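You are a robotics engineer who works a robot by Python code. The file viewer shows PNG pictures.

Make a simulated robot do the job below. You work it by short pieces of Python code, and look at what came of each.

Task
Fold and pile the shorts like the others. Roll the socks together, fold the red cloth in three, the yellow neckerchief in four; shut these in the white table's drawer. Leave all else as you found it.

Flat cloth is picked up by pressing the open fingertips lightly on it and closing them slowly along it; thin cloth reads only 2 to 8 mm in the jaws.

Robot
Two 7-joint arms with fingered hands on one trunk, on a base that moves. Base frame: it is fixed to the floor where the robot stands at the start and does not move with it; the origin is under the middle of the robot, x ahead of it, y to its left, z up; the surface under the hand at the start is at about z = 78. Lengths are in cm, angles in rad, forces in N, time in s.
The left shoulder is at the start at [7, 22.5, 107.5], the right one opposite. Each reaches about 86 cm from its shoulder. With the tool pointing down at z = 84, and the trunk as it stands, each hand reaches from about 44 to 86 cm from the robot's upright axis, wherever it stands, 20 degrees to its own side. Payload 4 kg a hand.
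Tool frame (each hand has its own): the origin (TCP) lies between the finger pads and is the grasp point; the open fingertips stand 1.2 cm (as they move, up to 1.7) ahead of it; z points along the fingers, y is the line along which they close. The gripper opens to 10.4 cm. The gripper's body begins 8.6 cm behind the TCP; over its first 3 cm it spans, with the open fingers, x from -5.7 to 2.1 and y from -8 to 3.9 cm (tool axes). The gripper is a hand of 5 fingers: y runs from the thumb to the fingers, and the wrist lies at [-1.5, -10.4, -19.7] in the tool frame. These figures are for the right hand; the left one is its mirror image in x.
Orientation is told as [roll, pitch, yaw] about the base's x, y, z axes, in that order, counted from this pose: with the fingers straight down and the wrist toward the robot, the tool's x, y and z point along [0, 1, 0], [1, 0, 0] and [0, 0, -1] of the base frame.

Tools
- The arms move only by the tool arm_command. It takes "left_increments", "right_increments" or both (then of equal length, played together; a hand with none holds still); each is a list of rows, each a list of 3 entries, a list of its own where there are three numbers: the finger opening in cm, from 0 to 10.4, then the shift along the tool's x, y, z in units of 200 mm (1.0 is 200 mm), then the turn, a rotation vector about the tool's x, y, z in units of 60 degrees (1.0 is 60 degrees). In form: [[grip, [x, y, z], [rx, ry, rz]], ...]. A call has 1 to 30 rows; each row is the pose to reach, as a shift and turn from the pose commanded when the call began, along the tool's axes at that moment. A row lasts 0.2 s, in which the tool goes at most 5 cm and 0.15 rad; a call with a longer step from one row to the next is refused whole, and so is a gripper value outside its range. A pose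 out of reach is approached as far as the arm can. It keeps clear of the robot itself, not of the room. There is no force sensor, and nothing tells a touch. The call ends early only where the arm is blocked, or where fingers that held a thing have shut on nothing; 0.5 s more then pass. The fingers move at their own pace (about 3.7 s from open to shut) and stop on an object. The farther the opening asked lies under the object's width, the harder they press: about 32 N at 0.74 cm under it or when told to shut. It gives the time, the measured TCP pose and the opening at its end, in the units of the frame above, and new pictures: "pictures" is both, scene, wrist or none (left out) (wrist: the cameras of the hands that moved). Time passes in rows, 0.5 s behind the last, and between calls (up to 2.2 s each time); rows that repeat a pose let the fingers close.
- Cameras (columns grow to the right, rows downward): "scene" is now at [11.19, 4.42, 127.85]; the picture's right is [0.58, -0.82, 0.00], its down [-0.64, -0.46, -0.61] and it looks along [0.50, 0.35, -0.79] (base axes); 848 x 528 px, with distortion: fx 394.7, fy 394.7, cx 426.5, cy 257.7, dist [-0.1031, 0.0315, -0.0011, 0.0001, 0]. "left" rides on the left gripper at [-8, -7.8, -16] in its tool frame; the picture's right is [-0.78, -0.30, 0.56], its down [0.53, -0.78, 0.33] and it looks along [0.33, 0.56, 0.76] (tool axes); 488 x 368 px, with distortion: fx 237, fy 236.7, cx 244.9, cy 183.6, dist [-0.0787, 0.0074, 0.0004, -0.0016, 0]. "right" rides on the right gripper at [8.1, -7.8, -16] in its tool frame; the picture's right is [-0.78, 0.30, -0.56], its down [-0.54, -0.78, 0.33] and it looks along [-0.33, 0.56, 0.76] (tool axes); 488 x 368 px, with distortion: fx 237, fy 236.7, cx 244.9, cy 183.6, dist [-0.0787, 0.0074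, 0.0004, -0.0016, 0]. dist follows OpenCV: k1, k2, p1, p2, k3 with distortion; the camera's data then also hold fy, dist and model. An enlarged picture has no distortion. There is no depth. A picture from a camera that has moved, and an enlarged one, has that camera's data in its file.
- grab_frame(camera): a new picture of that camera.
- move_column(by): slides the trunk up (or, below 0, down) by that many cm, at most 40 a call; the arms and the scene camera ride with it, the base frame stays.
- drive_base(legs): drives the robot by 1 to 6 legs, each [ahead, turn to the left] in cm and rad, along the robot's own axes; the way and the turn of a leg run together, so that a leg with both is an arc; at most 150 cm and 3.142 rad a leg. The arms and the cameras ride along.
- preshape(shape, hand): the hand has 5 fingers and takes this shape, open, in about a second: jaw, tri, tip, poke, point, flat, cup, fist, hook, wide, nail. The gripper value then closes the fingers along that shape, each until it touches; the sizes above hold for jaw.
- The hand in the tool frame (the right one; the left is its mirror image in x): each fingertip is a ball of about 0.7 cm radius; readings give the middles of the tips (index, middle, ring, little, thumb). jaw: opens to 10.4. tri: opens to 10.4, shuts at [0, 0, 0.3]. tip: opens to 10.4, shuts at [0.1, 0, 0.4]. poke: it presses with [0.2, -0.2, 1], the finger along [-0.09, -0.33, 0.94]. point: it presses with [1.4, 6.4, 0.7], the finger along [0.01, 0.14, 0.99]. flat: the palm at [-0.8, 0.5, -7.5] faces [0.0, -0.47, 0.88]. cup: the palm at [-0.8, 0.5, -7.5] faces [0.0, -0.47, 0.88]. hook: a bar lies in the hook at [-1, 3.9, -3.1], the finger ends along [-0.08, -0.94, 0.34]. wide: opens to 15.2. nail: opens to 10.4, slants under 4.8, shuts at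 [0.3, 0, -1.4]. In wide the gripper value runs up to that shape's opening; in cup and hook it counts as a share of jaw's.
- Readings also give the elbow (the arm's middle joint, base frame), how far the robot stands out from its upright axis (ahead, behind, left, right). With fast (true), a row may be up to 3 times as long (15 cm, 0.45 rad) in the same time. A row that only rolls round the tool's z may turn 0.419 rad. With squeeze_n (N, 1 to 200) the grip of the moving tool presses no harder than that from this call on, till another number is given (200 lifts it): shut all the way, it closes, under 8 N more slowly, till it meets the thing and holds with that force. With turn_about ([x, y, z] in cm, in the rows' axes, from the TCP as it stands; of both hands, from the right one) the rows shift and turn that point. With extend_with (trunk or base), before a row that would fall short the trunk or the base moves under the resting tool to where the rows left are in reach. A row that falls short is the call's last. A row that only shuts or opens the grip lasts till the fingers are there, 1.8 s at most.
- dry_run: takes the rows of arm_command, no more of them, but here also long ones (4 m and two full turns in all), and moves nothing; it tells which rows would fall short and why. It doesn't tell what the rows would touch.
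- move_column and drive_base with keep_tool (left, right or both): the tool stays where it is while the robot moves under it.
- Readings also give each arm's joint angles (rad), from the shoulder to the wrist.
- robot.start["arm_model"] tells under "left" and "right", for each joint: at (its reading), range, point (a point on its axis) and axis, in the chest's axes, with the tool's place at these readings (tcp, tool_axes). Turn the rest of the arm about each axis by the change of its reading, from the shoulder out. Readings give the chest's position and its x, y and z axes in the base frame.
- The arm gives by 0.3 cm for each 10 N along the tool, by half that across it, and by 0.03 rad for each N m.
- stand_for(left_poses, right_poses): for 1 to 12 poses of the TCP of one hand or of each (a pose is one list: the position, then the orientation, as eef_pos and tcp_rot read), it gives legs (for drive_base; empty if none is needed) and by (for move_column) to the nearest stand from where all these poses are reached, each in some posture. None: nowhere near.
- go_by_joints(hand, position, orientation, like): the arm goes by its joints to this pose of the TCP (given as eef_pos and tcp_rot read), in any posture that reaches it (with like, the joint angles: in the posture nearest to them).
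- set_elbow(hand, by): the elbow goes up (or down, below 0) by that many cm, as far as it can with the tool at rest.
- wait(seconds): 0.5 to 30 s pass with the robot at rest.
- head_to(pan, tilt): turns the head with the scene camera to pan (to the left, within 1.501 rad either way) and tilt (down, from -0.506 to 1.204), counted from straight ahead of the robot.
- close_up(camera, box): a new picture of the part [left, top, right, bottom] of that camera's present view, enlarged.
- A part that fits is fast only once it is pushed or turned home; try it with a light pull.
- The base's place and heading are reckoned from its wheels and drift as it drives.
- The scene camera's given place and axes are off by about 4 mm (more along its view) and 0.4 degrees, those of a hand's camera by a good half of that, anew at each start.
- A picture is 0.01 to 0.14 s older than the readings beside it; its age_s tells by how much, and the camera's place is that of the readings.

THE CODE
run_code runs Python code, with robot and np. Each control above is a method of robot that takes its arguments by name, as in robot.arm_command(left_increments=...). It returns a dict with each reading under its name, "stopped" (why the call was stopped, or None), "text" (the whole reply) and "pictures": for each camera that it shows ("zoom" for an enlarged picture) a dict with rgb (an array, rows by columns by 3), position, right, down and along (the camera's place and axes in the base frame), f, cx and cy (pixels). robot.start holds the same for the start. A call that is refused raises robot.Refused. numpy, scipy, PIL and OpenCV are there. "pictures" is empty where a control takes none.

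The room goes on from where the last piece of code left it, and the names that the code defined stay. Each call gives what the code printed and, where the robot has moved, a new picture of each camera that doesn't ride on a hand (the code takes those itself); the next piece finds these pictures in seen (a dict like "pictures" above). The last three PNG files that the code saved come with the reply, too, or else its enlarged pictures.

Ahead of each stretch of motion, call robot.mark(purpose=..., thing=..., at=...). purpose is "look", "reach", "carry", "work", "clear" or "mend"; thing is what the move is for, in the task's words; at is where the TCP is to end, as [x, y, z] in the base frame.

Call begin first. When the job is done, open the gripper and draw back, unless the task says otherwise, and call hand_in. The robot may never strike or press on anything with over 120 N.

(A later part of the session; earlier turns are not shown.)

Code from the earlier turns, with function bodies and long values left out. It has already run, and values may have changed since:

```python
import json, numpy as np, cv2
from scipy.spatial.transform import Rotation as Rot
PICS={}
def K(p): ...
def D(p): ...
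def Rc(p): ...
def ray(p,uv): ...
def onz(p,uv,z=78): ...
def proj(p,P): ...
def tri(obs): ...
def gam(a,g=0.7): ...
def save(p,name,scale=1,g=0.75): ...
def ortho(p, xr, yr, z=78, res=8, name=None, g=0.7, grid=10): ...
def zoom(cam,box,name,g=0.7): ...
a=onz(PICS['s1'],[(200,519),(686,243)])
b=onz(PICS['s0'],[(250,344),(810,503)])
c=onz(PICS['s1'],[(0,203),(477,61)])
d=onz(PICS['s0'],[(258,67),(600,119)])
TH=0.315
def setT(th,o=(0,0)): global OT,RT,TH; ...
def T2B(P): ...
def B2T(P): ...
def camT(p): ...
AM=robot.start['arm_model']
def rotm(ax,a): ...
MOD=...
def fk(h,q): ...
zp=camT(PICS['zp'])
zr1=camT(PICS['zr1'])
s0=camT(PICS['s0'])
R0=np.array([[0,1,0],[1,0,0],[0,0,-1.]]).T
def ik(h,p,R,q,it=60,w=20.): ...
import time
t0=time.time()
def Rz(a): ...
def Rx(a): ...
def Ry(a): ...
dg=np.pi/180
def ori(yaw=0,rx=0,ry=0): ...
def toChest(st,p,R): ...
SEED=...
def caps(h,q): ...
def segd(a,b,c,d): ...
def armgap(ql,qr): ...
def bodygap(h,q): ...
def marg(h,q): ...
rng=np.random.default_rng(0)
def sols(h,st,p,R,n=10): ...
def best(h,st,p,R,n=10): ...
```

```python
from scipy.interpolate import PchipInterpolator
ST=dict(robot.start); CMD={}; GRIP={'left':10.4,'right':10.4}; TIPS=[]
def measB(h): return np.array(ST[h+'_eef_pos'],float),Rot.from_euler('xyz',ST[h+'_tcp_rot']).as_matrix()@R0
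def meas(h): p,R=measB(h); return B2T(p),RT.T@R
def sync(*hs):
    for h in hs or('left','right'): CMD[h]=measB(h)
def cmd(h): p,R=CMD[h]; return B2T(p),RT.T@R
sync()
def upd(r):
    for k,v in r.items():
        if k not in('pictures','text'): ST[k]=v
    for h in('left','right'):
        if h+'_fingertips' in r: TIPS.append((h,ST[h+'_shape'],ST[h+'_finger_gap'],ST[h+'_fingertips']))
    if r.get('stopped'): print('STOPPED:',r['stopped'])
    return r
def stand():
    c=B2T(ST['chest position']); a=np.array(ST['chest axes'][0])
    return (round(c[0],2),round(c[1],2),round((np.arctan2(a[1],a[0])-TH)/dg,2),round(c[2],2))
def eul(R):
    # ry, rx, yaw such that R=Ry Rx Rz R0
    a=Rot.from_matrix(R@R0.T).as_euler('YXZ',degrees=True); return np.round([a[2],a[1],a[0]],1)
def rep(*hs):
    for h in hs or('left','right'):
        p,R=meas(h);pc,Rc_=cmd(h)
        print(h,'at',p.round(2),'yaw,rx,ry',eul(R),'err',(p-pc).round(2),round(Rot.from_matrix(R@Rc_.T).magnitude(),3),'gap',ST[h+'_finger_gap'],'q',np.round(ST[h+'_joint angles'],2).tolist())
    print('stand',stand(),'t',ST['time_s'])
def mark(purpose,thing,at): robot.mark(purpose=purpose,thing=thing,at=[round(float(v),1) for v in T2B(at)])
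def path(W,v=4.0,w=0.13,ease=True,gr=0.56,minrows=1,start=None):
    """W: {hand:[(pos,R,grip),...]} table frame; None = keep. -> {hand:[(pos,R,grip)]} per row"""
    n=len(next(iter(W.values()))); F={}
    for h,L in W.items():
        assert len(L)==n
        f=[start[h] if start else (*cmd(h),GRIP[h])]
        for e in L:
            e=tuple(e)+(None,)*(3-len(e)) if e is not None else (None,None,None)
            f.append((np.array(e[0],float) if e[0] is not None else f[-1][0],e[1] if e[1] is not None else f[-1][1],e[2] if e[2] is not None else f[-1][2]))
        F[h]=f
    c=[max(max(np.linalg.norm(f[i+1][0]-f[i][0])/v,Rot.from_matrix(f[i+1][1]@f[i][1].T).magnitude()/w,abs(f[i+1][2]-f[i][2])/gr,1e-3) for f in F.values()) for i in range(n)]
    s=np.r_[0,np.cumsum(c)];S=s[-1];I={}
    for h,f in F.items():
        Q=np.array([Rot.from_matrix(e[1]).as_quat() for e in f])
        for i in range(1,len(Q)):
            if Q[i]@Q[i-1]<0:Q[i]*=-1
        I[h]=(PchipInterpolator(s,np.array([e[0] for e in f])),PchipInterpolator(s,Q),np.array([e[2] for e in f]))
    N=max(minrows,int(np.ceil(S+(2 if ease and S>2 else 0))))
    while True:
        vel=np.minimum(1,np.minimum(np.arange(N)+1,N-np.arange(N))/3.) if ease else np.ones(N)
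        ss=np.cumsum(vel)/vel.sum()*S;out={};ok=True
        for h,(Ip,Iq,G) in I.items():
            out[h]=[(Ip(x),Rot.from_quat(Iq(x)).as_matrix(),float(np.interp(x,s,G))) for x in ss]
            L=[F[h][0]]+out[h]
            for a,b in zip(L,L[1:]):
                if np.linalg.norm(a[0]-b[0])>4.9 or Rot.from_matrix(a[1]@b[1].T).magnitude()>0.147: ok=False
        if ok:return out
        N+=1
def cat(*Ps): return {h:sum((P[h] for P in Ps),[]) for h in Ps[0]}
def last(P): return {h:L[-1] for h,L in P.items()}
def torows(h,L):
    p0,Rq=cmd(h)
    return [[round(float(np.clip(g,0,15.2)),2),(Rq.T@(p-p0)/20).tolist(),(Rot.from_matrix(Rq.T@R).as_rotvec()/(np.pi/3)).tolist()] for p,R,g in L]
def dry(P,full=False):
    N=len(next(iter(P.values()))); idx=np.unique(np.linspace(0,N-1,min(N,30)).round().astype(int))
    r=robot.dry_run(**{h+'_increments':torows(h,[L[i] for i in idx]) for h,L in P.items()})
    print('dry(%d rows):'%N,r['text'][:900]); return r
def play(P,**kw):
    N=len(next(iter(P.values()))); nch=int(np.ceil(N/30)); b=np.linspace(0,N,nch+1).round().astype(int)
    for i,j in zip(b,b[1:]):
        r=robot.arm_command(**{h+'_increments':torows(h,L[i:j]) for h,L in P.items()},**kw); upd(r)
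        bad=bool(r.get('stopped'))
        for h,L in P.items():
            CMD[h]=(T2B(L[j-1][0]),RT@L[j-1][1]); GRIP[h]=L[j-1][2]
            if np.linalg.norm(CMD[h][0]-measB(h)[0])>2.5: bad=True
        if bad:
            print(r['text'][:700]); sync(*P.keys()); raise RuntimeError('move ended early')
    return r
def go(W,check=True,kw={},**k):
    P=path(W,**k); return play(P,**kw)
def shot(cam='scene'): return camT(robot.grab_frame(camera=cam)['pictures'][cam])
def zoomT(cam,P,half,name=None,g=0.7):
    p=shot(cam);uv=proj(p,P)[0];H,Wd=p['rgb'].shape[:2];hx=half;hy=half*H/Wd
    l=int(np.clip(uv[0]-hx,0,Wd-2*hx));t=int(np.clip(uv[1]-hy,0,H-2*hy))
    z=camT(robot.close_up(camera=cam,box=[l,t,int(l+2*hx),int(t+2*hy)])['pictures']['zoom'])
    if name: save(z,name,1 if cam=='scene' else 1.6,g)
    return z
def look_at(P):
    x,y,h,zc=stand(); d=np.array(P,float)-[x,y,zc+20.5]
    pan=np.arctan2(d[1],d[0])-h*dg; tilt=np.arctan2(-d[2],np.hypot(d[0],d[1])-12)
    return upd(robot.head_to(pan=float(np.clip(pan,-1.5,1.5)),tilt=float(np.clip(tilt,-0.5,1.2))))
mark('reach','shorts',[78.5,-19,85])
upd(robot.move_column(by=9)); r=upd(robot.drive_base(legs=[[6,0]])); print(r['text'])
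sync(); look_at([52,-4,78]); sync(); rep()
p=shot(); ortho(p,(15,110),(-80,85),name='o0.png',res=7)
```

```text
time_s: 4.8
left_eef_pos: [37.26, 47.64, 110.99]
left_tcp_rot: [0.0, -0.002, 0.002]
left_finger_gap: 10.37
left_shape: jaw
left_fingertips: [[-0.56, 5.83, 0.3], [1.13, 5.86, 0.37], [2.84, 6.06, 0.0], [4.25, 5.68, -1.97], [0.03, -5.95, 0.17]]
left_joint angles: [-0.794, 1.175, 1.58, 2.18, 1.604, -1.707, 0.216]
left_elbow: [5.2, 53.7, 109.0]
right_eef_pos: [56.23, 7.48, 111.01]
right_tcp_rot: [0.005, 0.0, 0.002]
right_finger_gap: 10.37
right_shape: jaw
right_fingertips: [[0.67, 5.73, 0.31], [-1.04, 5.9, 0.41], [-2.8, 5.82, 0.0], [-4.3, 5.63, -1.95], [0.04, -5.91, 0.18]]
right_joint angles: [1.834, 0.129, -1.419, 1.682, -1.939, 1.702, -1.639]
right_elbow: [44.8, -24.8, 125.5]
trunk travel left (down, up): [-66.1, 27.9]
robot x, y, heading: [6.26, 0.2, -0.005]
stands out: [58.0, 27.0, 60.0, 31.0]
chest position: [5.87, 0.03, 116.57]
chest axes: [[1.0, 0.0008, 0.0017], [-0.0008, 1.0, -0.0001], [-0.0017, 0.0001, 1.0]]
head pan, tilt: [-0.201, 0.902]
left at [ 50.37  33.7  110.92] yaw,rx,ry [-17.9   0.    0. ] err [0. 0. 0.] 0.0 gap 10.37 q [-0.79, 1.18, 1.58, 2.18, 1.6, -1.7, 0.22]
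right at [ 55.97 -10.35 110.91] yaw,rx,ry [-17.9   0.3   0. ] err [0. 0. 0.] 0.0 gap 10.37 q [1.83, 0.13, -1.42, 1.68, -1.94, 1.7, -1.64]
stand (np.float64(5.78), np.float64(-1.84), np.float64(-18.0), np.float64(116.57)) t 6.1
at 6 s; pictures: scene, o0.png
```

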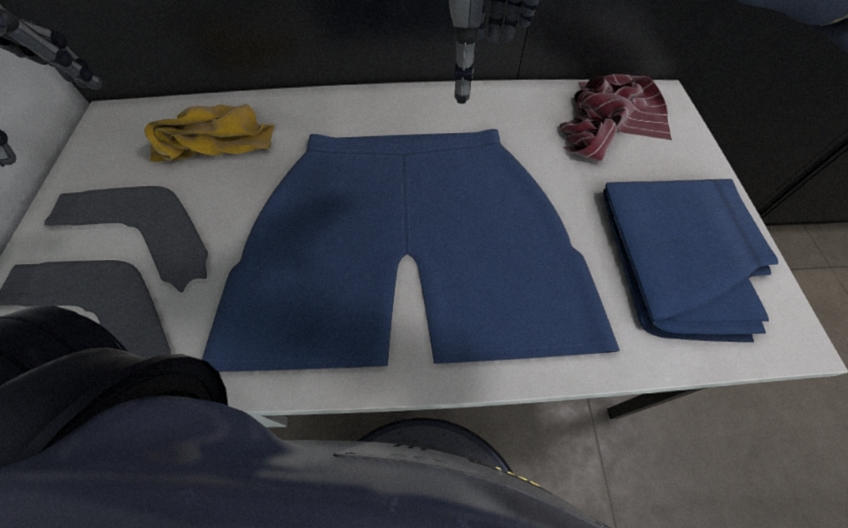

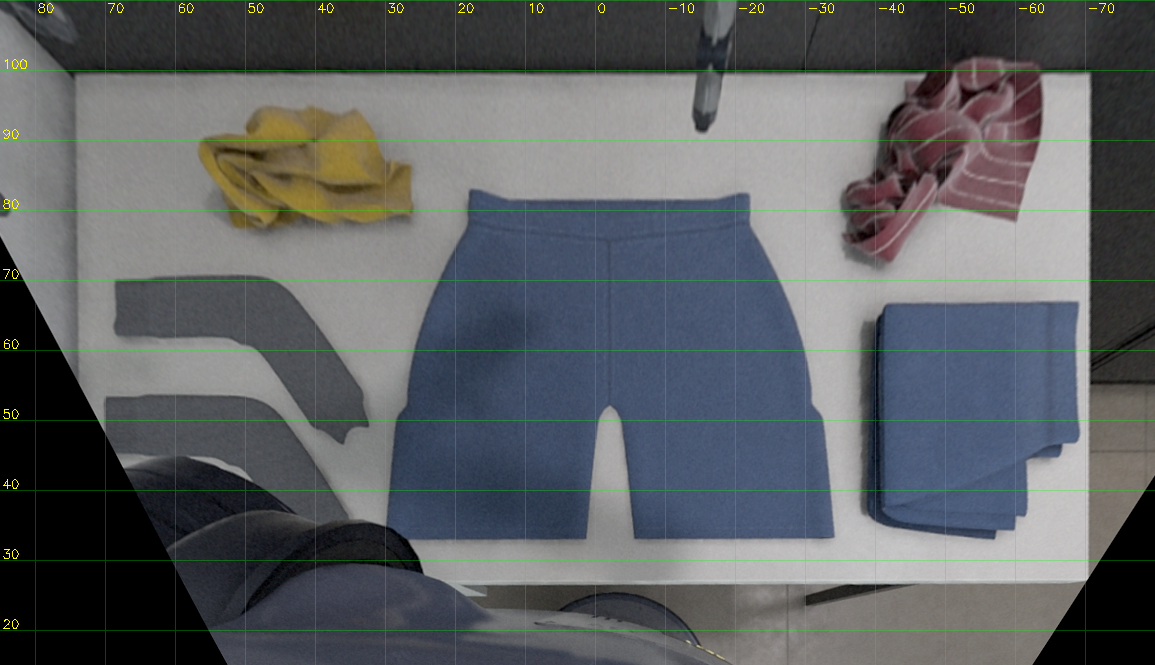

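```python
za=zoomT('scene',[80,-18,78],70,'z1.png'); zb=zoomT('scene',[80,16,78],70,'z2.png')
ortho(zoomT('scene',[57,-2,78],260),(28,88),(-40,36),z=78.2,name='o0.png',res=13,grid=5)
P=path({'right':[([44,-24,100],ori(15),7),([36.5,-30,84],ori(45),4.5)]}); dry(P)
P=path({'left':[([68,5,100],ori(-30),7),([78,-18.5,84],ori(-35),4.5)]}); dry(P)
```

```text
dry(13 rows): every row is in reach
right fingertips at the last pose, as now bent (base frame): [[46.1, -11.8, 83.7], [47.6, -12.5, 83.6], [49.1, -13.3, 84.0], [50.4, -14.1, 85.9], [41.3, -22.5, 83.8]]
dry(19 rows): left hand would fall short: row 14, 15, 16, 17, 18, 19 (row 14: joint 1, 2 at its end (1 is at the shoulder); short by 1.4 cm and 0.0 rad; another posture of the arm reaches the last pose; with extend_with the robot looks for a place from which the rows are in reach)
left fingertips at the last pose, as now bent (base frame): [[85.2, 4.2, 83.7], [85.8, 5.8, 83.6], [86.4, 7.4, 84.0], [86.5, 8.9, 85.9], [74.2, 8.2, 83.8]]
at 6 s; pictures: scene, z1.png, z2.png, o0.png
```

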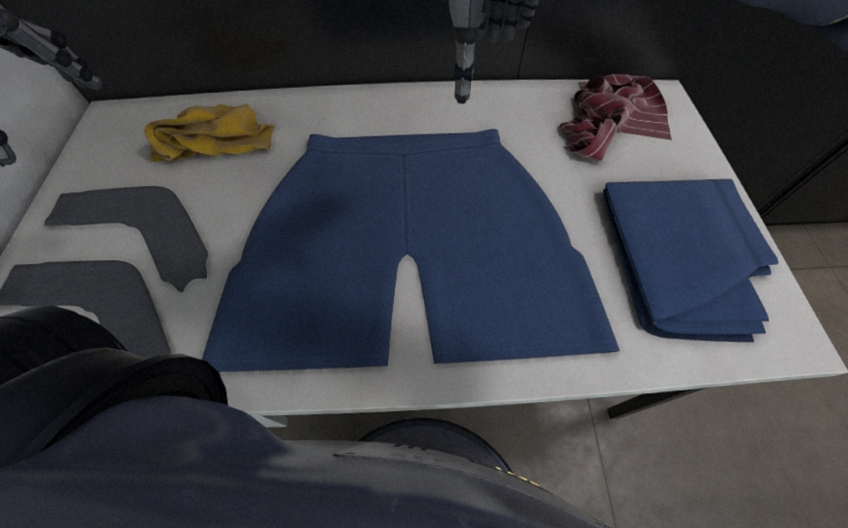

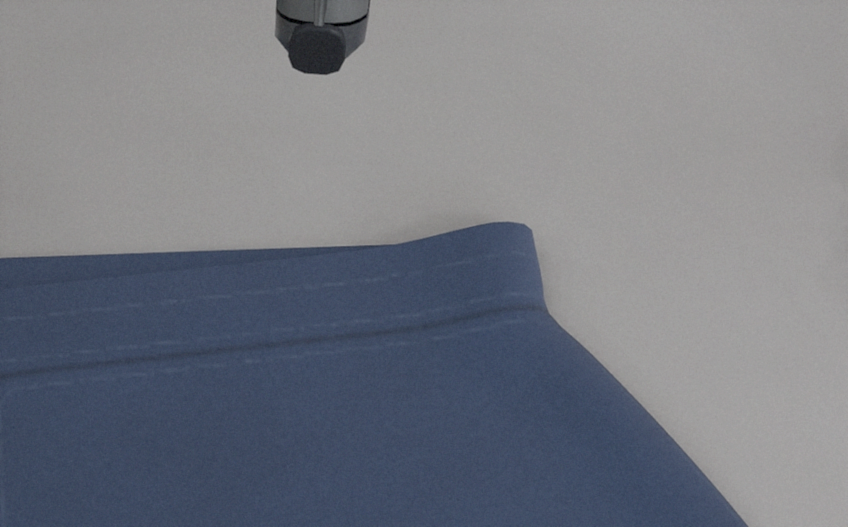

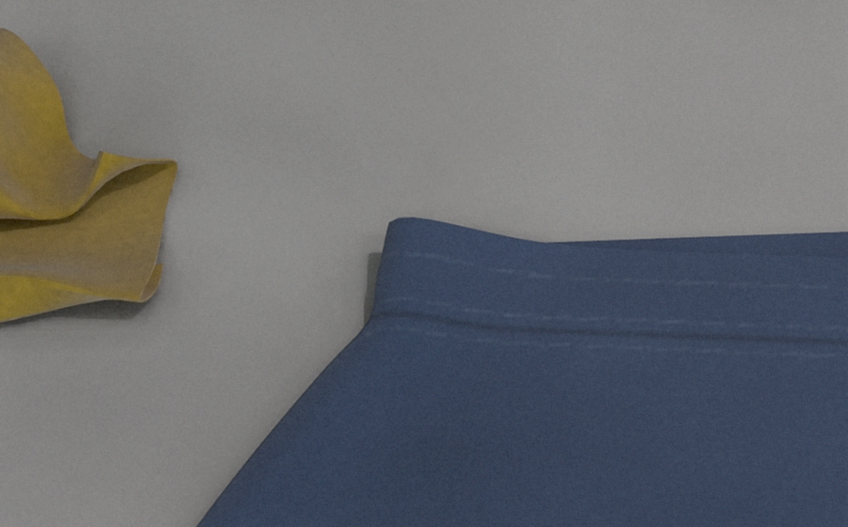

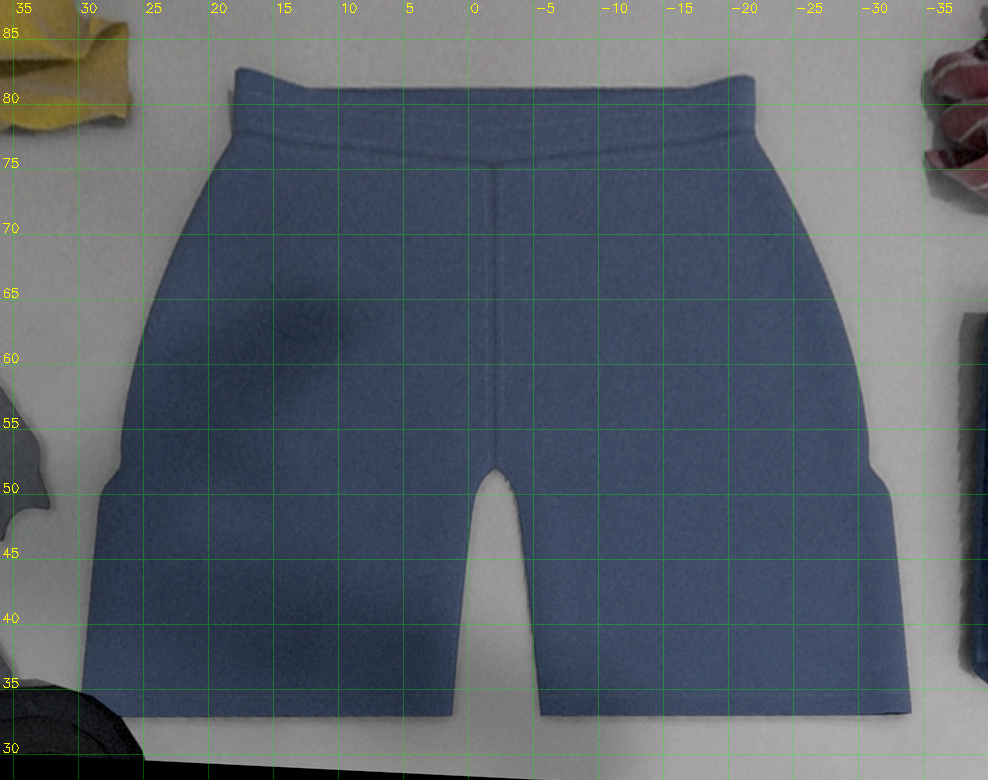

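```python
NAT=np.array([0.6,0.6,-0.6,1.4,0.7,-1.0,0.2])
SEED={h:[NAT,[1.0,0.2,-0.5,0.7,0.4,-1.0,0],[0.2,0.9,-0.6,2.1,1.0,-1.2,0],[1.2,0.8,-1.2,1.6,1.2,-1.2,0.9],[0.6,0.5,0.3,0.8,1.3,-1.2,-0.8]] for h in('left','right')}
def cost(h,q):
    m=MOD[h]['lim']; d=np.minimum(q-m[:,0],m[:,1]-q)
    return np.sum(np.maximum(0,0.6-d)**2)*3+0.15*(q[2]+0.6)**2+0.05*(q[4]-0.7)**2+0.05*q[6]**2+max(0,4-bodygap(h,q))*0.1+(q[5]>0)*1
def best(h,st,p,R,n=14,full=False):
    S=sols(h,st,p,R,n)
    if not S: return None
    q=min(S,key=lambda q:cost(h,q))
    return q if full else (q.round(2).tolist(),round(float(marg(h,q)),2),round(float(bodygap(h,q)),1))
def gbj(h,p,R,like=None):
    if like is None: like=best(h,stand(),p,R,30,True)
    print('like',np.round(like,2))
    r=upd(robot.go_by_joints(hand=h,position=T2B(p).tolist(),orientation=Rot.from_matrix(RT@R@R0.T).as_euler('xyz').tolist(),like=[float(v) for v in like]))
    CMD[h]=(T2B(p),RT@R)
    if np.linalg.norm(CMD[h][0]-measB(h)[0])>1: sync(h); print(r['text'][:400])
    return r
mark('reach','shorts',[37,-30,79])
gbj('right',[38,-29,90],ori(40)); rep()
mark('reach','shorts',[77,-18,79])
gbj('left',[75,-16,90],ori(-35)); rep()
pl=shot('left');pr=shot('right'); save(pl,'l.png',2); save(pr,'r.png',2)
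```

```text
like [ 0.46  0.97 -0.56  2.34  1.17 -1.27 -0.02]
left at [ 50.34  33.69 110.94] yaw,rx,ry [-17.9   0.    0. ] err [-0.03 -0.01  0.02] 0.0 gap 10.37 q [-0.79, 1.18, 1.58, 2.18, 1.6, -1.7, 0.22]
right at [ 37.9  -29.    89.98] yaw,rx,ry [39.9  0.   0. ] err [-0.1   0.   -0.02] 0.001 gap 10.37 q [0.47, 0.98, -0.57, 2.34, 1.18, -1.26, -0.01]
stand (np.float64(5.75), np.float64(-1.86), np.float64(-18.0), np.float64(116.6)) t 10.8
like [ 1.01  0.2  -0.71  1.2   0.55 -1.3   0.29]
left at [ 75.06 -15.99  89.99] yaw,rx,ry [-35.1   0.1   0.1] err [ 0.06  0.01 -0.01] 0.003 gap 10.37 q [1.0, 0.19, -0.69, 1.2, 0.54, -1.31, 0.27]
right at [ 38.02 -29.01  89.97] yaw,rx,ry [39.9  0.   0. ] err [ 0.02 -0.01 -0.03] 0.001 gap 10.37 q [0.47, 0.98, -0.57, 2.34, 1.18, -1.26, -0.01]
stand (np.float64(5.77), np.float64(-1.88), np.float64(-18.0), np.float64(116.6)) t 15.1
at 15 s; pictures: scene, l.png, r.png
```

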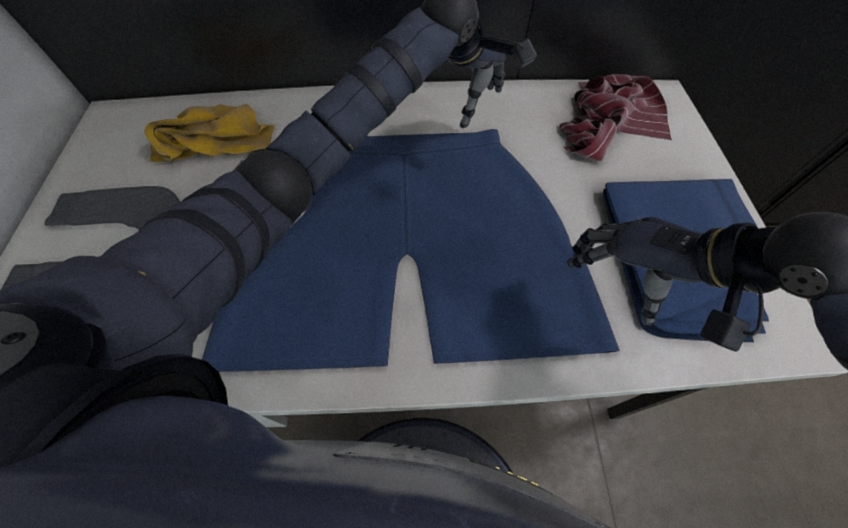

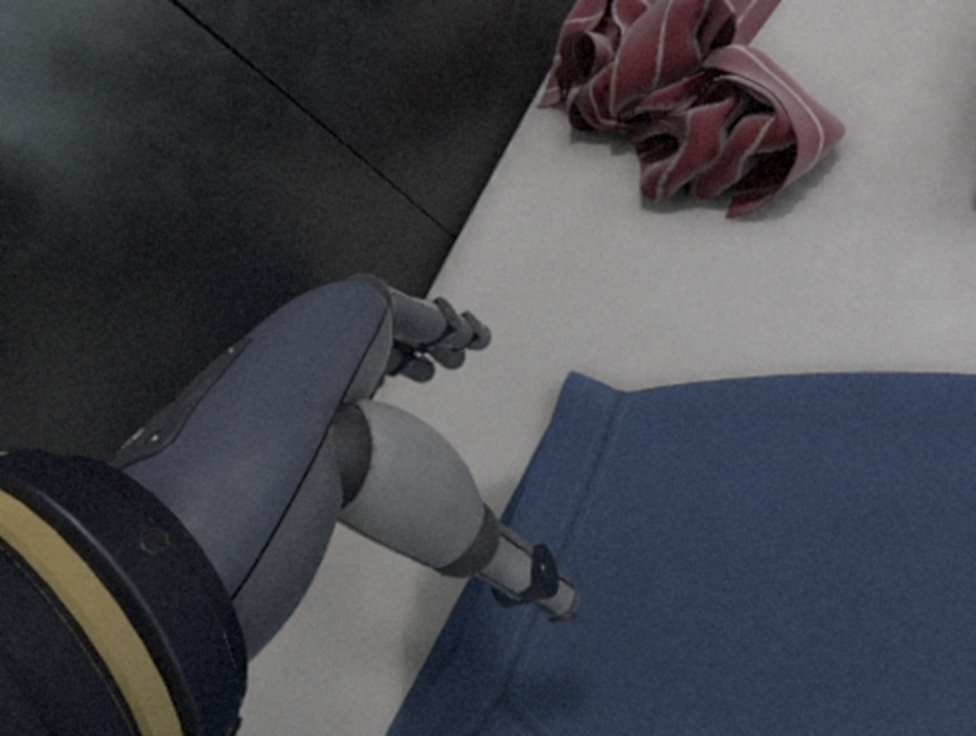

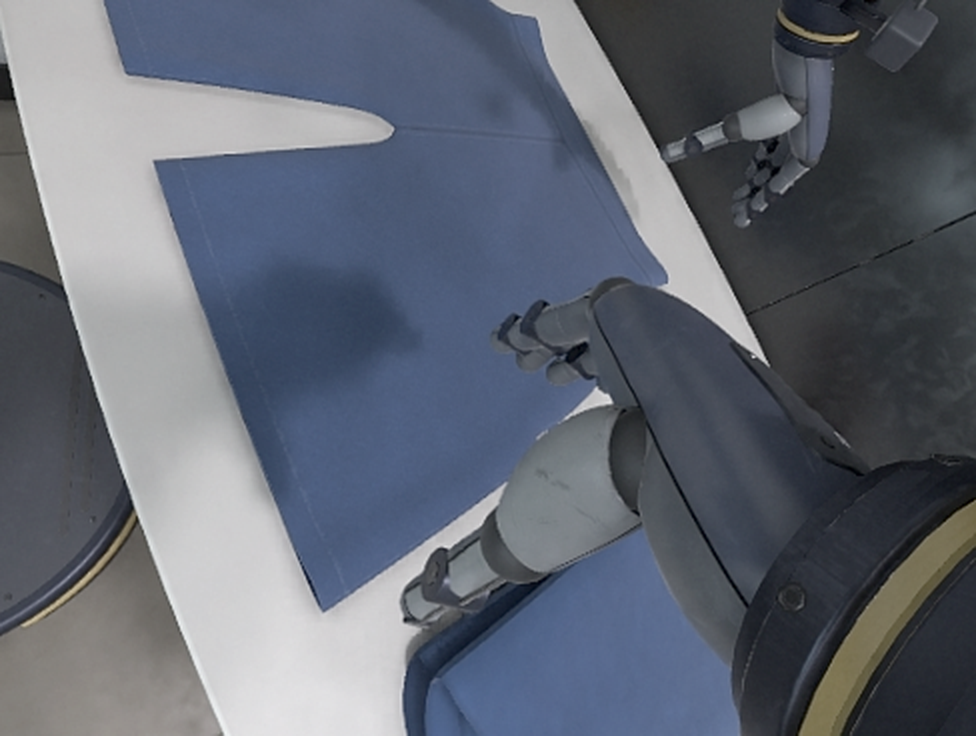

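```python
ps=shot(); PICS['l1']=pl; PICS['r1']=pr
print('hem R',tri([(ps,(619.5,351)),(pr,(324/2,611/2))]))
print('hem Rin',tri([(ps,(434.5,363)),(pr,(154/2,160/2))]))
print('hem Lin',tri([(ps,(388,365.5)),(pr,(127/2,73/2))]))
print('crotch',tri([(ps,(407.5,253.5)),(pr,(395/2,129/2))]))
print('waist R',tri([(ps,(497,129)),(pl,(572/2,372/2)),(pr,(667/2,281/2))]))
print('band R',tri([(ps,(499.5,142)),(pl,(625/2,392/2))]))
ortho(pl,(60,100),(-50,0),z=78.2,name='o0.png',res=16,grid=5)
ortho(pr,(20,60),(-45,10),z=78.2,name='o1.png',res=16,grid=5)
W={'left':[([77.5,-18.5,79.5],ori(-35)),([77,-18,81],ori(-35)),([76,-10,91],ori(-35,-10)),([76,-2,96],ori(-35,-20)),([76.5,8,89],ori(-30,-35)),([77.5,15,81],ori(-25,-50))],
   'right':[([36.5,-30.5,79.5],ori(45)),([37,-25,86],ori(45)),([38,-16,96],ori(45)),([39,-8,102],ori(45)),([40,-3,101],ori(45)),([41,0,97],ori(45))]}
dry(path(W))
```

```text
hem R (array([ 32.53899568, -33.24923724,  79.80483858]), [0.13, 0.13])
hem Rin (array([32.73188565, -5.70543686, 78.46833316]), [0.22, 0.22])
hem Lin (array([32.73406191,  1.13831218, 78.36287336]), [0.2, 0.2])
crotch (array([51.71078098, -2.11359314, 78.17155823]), [0.36, 0.36])
waist R (array([ 80.57069239, -21.60073862,  78.97167017]), [0.46, 0.22, 0.37])
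band R (array([ 75.82383222, -21.45251702,  80.37324024]), [0.23, 0.23])
dry(19 rows): every row is in reach
left fingertips at the last pose, as now bent (base frame): [[74.5, 37.8, 83.1], [75.0, 38.9, 81.9], [75.3, 40.3, 81.0], [74.9, 42.7, 81.1], [63.5, 38.0, 79.0]]
right fingertips at the last pose, as now bent (base frame): [[41.1, 18.1, 96.7], [42.6, 17.5, 96.6], [44.1, 16.7, 97.0], [45.4, 15.8, 98.9], [36.3, 7.4, 96.8]]
at 15 s; pictures: scene, o0.png, o1.png
```

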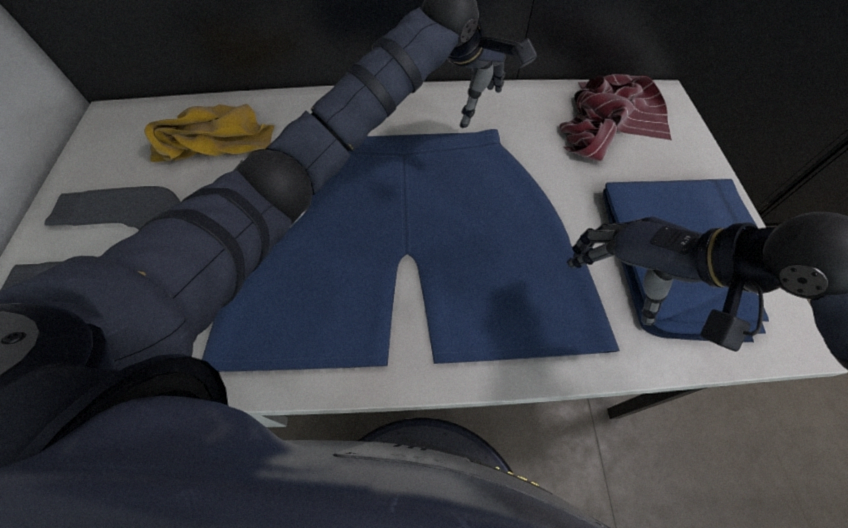

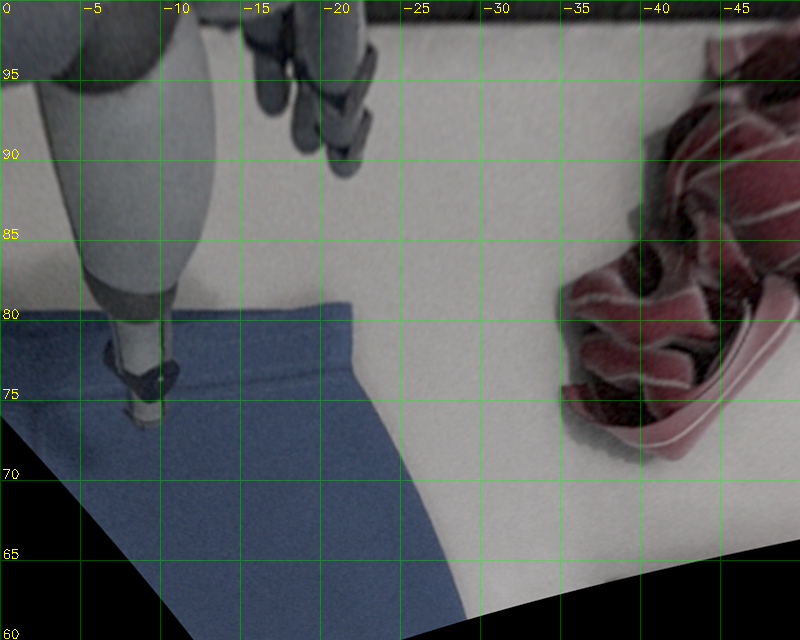

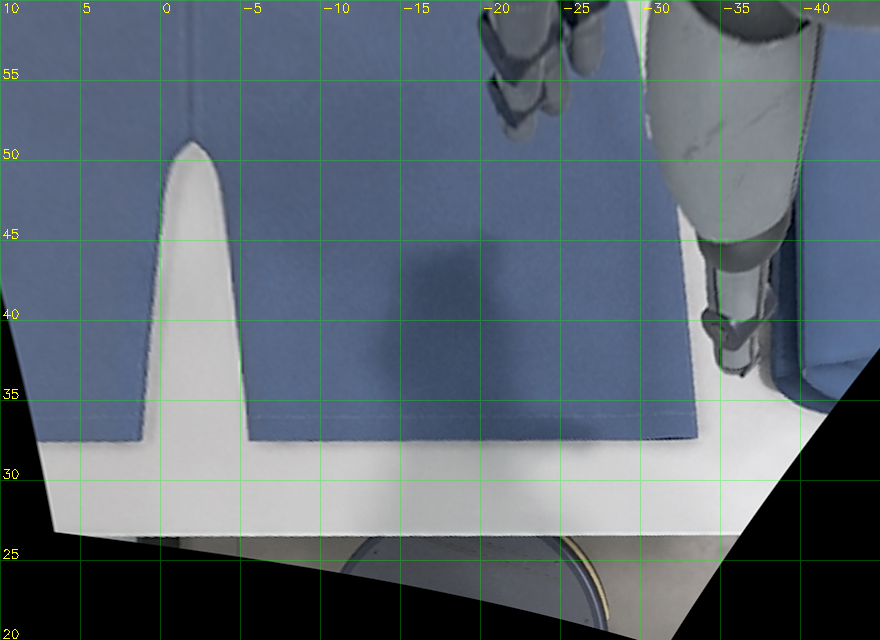

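```python
def tipsT(h):
    p,R=meas(h); return p+np.array(ST[h+'_fingertips'])@R.T
def tp(*hs):
    for h in hs or('left','right'): print(h,'tips',ST[h+'_fingertips'],'low z',(tipsT(h)[:,2]-0.7).round(2))
go({'left':[([77,-18.7,83],ori(-35),5.5),([77,-18.7,80.0],ori(-35),4.5)],'right':[([36.3,-30,83],ori(45),5.5),([36.3,-30,80.0],ori(45),4.5)]})
rep();tp()
zoomT('left',[77,-18.7,79],80,'l.png'); zoomT('right',[36.3,-30,79],80,'r.png');
```

```text
left at [ 77.02 -18.75  79.98] yaw,rx,ry [-35.1  -0.    0.2] err [ 0.02 -0.05 -0.02] 0.004 gap 4.37 q [0.97, 0.06, -0.72, 0.83, 0.49, -1.0, 0.19]
right at [ 36.33 -30.02  79.99] yaw,rx,ry [44.7 -0.1  0.1] err [ 0.03 -0.02 -0.01] 0.005 gap 4.17 q [0.24, 1.01, -0.64, 2.21, 1.1, -1.01, -0.27]
stand (np.float64(5.77), np.float64(-1.89), np.float64(-18.0), np.float64(116.6)) t 18.1
left tips [[-0.54, 2.82, 0.32], [1.06, 2.89, 0.39], [2.81, 2.84, -0.04], [4.23, 3.23, -1.25], [-0.02, -2.92, 0.26]] low z [78.96 78.88 79.31 80.52 79.03]
right tips [[0.58, 2.81, 0.46], [-1.08, 2.92, 0.36], [-2.74, 3.01, -0.01], [-4.3, 3.22, -1.18], [-0.06, -2.84, 0.3]] low z [78.82 78.92 79.29 80.46 79.  ]
at 18 s; pictures: scene, l.png, r.png
```

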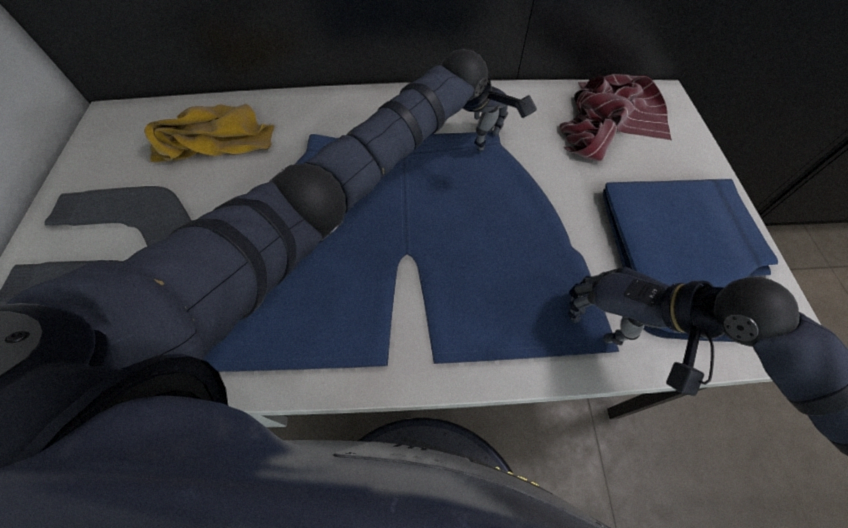

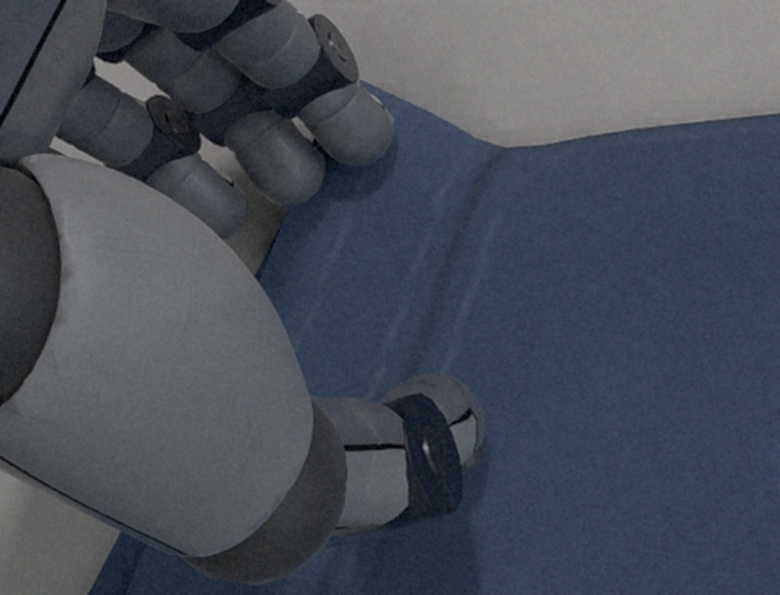

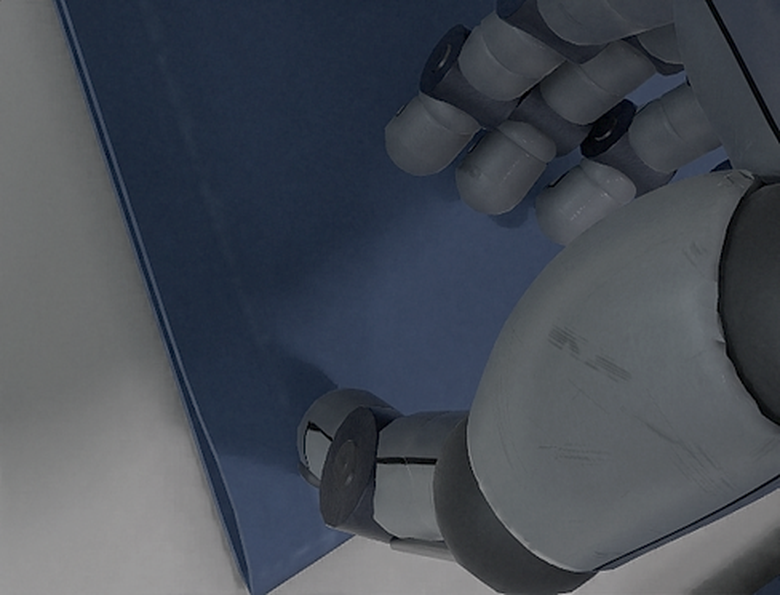

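```python
go({'left':[([77,-18.7,79.0],)],'right':[([36.3,-30,79.0],)]},v=0.5,ease=False)
rep();tp()
zoomT('left',[77,-18.7,79],80,'l.png'); zoomT('right',[36.3,-30,79],80,'r.png');
```

```text
left at [ 76.98 -18.73  79.37] yaw,rx,ry [-35.1  -0.3  -0.2] err [-0.02 -0.03  0.37] 0.006 gap 4.45 q [0.96, 0.06, -0.72, 0.82, 0.49, -0.98, 0.19]
right at [ 36.3  -29.96  79.31] yaw,rx,ry [44.7 -0.  -0.2] err [0.   0.04 0.31] 0.006 gap 4.37 q [0.23, 1.0, -0.65, 2.19, 1.08, -0.99, -0.29]
stand (np.float64(5.66), np.float64(-1.82), np.float64(-18.0), np.float64(116.62)) t 19.0
left tips [[-0.59, 2.97, 0.38], [1.06, 2.89, 0.39], [2.76, 3.03, -0.03], [4.32, 3.19, -1.19], [0.0, -3.05, 0.3]] low z [78.31 78.29 78.71 79.87 78.35]
right tips [[0.59, 2.89, 0.42], [-1.08, 2.92, 0.36], [-2.74, 3.01, -0.01], [-4.3, 3.22, -1.18], [-0.14, -2.93, 0.29]] low z [78.19 78.26 78.63 79.81 78.31]
at 19 s; pictures: scene, l.png, r.png
```

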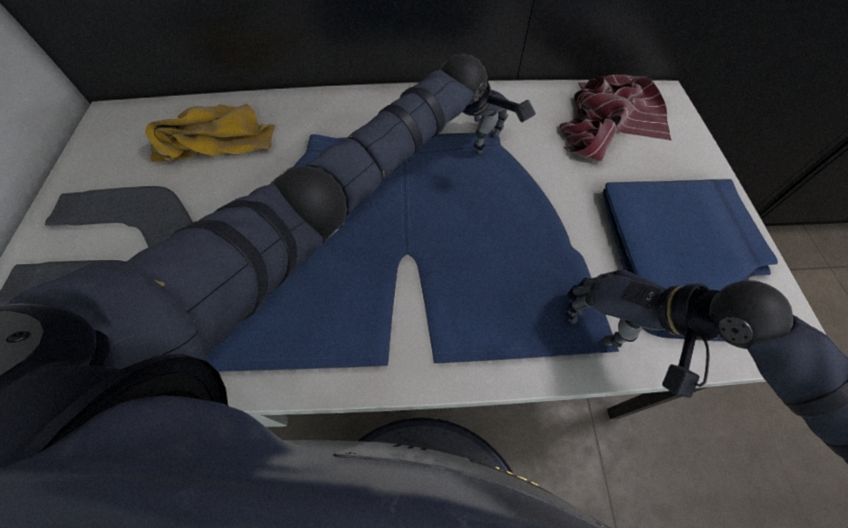

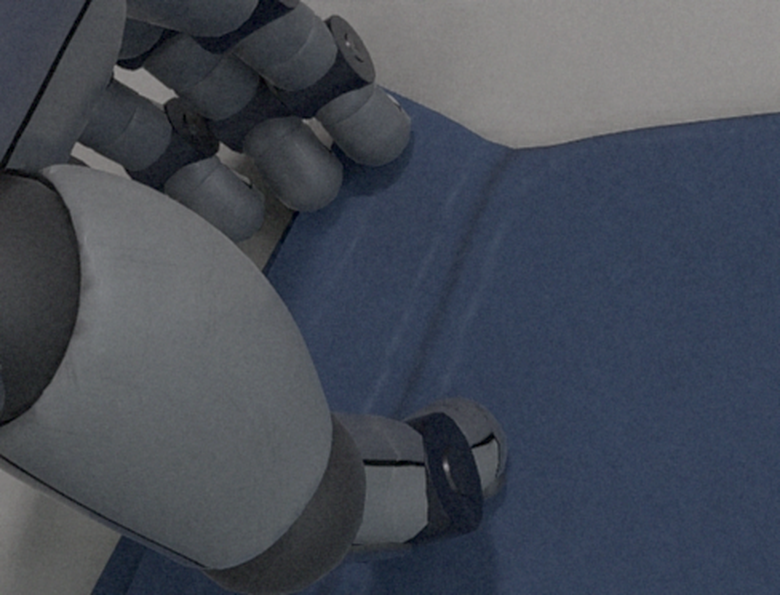

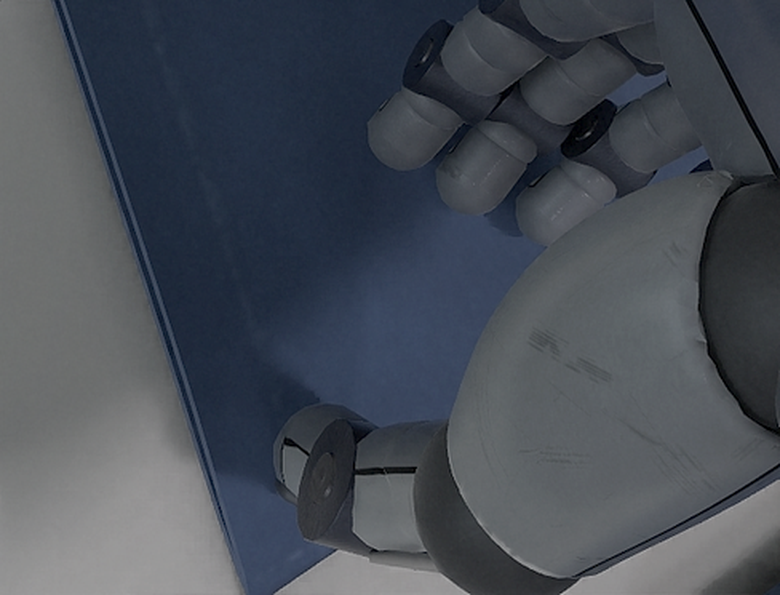

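```python
def close(hs,g=0,gr=0.4,**kw):
    P=path({h:[(None,None,g)] for h in hs},gr=gr,ease=False)
    P={h:L+[L[-1]]*2 for h,L in P.items()}
    return play(P,**kw)
close(['left','right'])
rep();tp()
zoomT('left',[77,-18.7,79],80,'l.png'); zoomT('right',[36.3,-30,79],80,'r.png');
```

```text
left at [ 77.02 -18.78  79.35] yaw,rx,ry [-35.1  -0.2  -0.1] err [ 0.02 -0.08  0.35] 0.004 gap 0.0 q [0.97, 0.06, -0.72, 0.81, 0.49, -0.98, 0.18]
right at [ 36.29 -29.87  79.28] yaw,rx,ry [44.9  0.1 -0.3] err [-0.01  0.13  0.28] 0.006 gap 0.39 q [0.23, 1.0, -0.65, 2.19, 1.09, -0.99, -0.29]
stand (np.float64(5.67), np.float64(-1.81), np.float64(-18.0), np.float64(116.6)) t 24.1
left tips [[-0.76, 0.47, 0.53], [1.02, 0.05, 0.34], [2.7, -0.05, 0.02], [4.34, 0.17, -1.15], [0.01, 0.33, 0.18]] low z [78.12 78.31 78.62 79.79 78.47]
right tips [[0.55, 1.08, 0.36], [-1.01, 0.99, 0.41], [-2.66, 0.55, 0.06], [-4.18, 0.56, -1.16], [0.17, -0.36, -0.01]] low z [78.22 78.18 78.53 79.75 78.59]
at 24 s; pictures: scene, l.png, r.png
```

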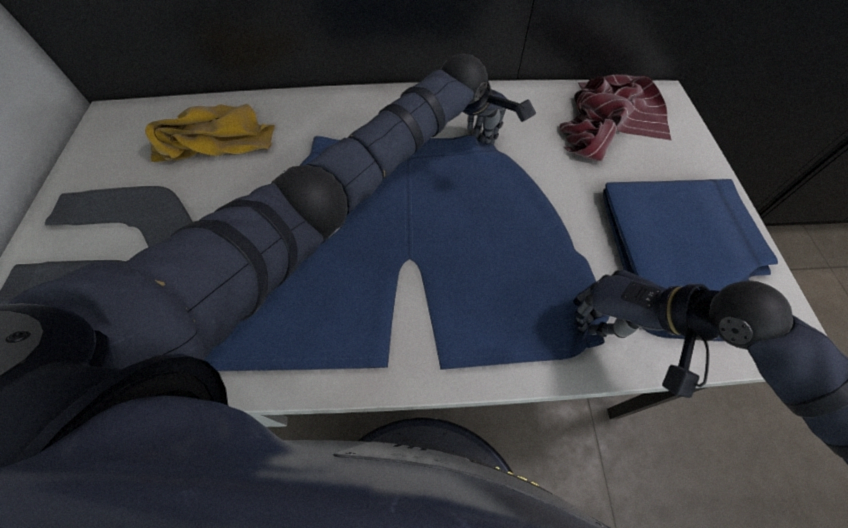

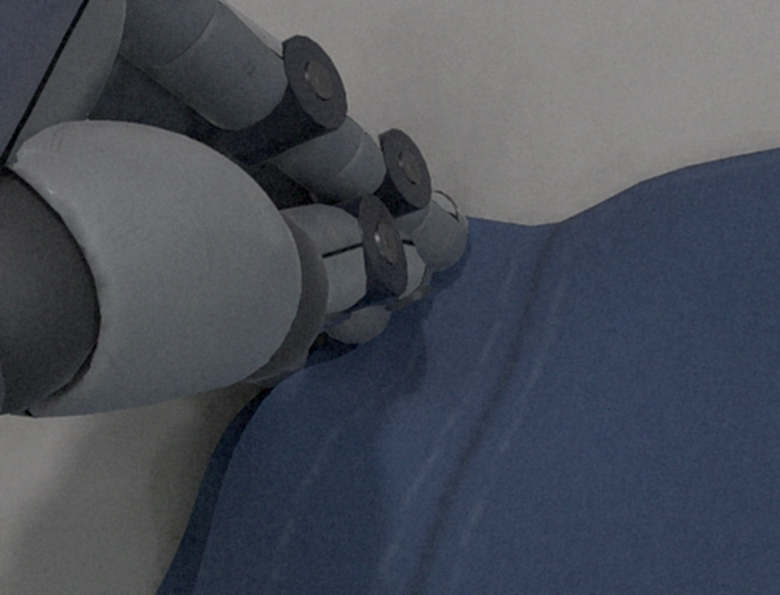

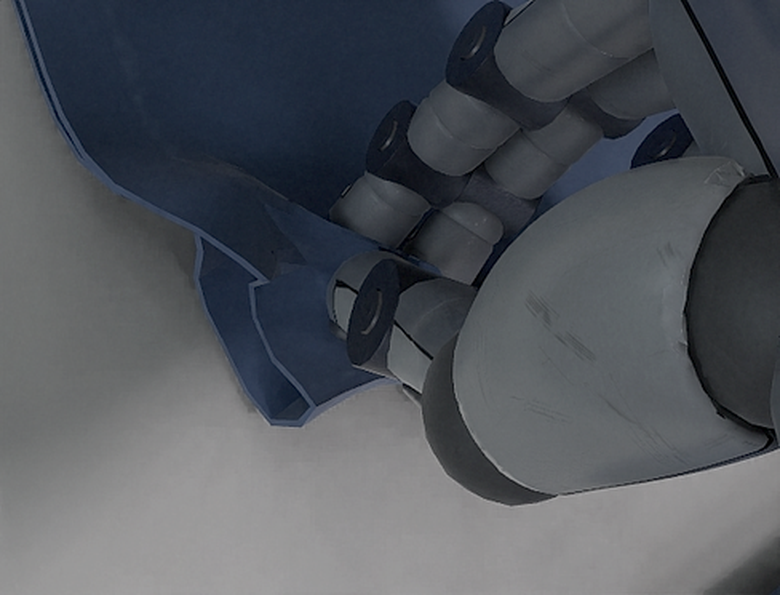

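```python
go({'left':[([77,-18.7,82.0],)]},v=1.2,ease=False)
rep();tp()
zoomT('left',[77,-18.7,79],110,'l.png'); zoomT('scene',[77,-18.7,79],70,'z1.png'); ortho(shot('left'),(60,100),(-50,0),z=78.3,name='o0.png',res=16,grid=5);
```

```text
left at [ 77.03 -18.63  82.05] yaw,rx,ry [-35.1  -0.1   0.1] err [0.03 0.07 0.05] 0.002 gap 0.0 q [0.99, 0.07, -0.7, 0.88, 0.49, -1.06, 0.2]
right at [ 36.31 -29.88  79.28] yaw,rx,ry [44.9  0.1 -0.1] err [0.01 0.12 0.28] 0.004 gap 0.35 q [0.23, 1.0, -0.65, 2.19, 1.09, -0.99, -0.29]
stand (np.float64(5.72), np.float64(-1.82), np.float64(-18.0), np.float64(116.59)) t 25.1
left tips [[-0.76, 0.47, 0.53], [1.02, 0.05, 0.34], [2.7, -0.05, 0.02], [4.34, 0.17, -1.15], [0.01, 0.33, 0.18]] low z [80.82 81.01 81.32 82.49 81.17]
right tips [[0.55, 1.08, 0.36], [-0.98, 0.92, 0.41], [-2.83, 0.34, 0.12], [-4.18, 0.56, -1.16], [0.17, -0.36, -0.01]] low z [78.22 78.17 78.46 79.74 78.59]
at 26 s; pictures: scene, l.png, z1.png, o0.png
```

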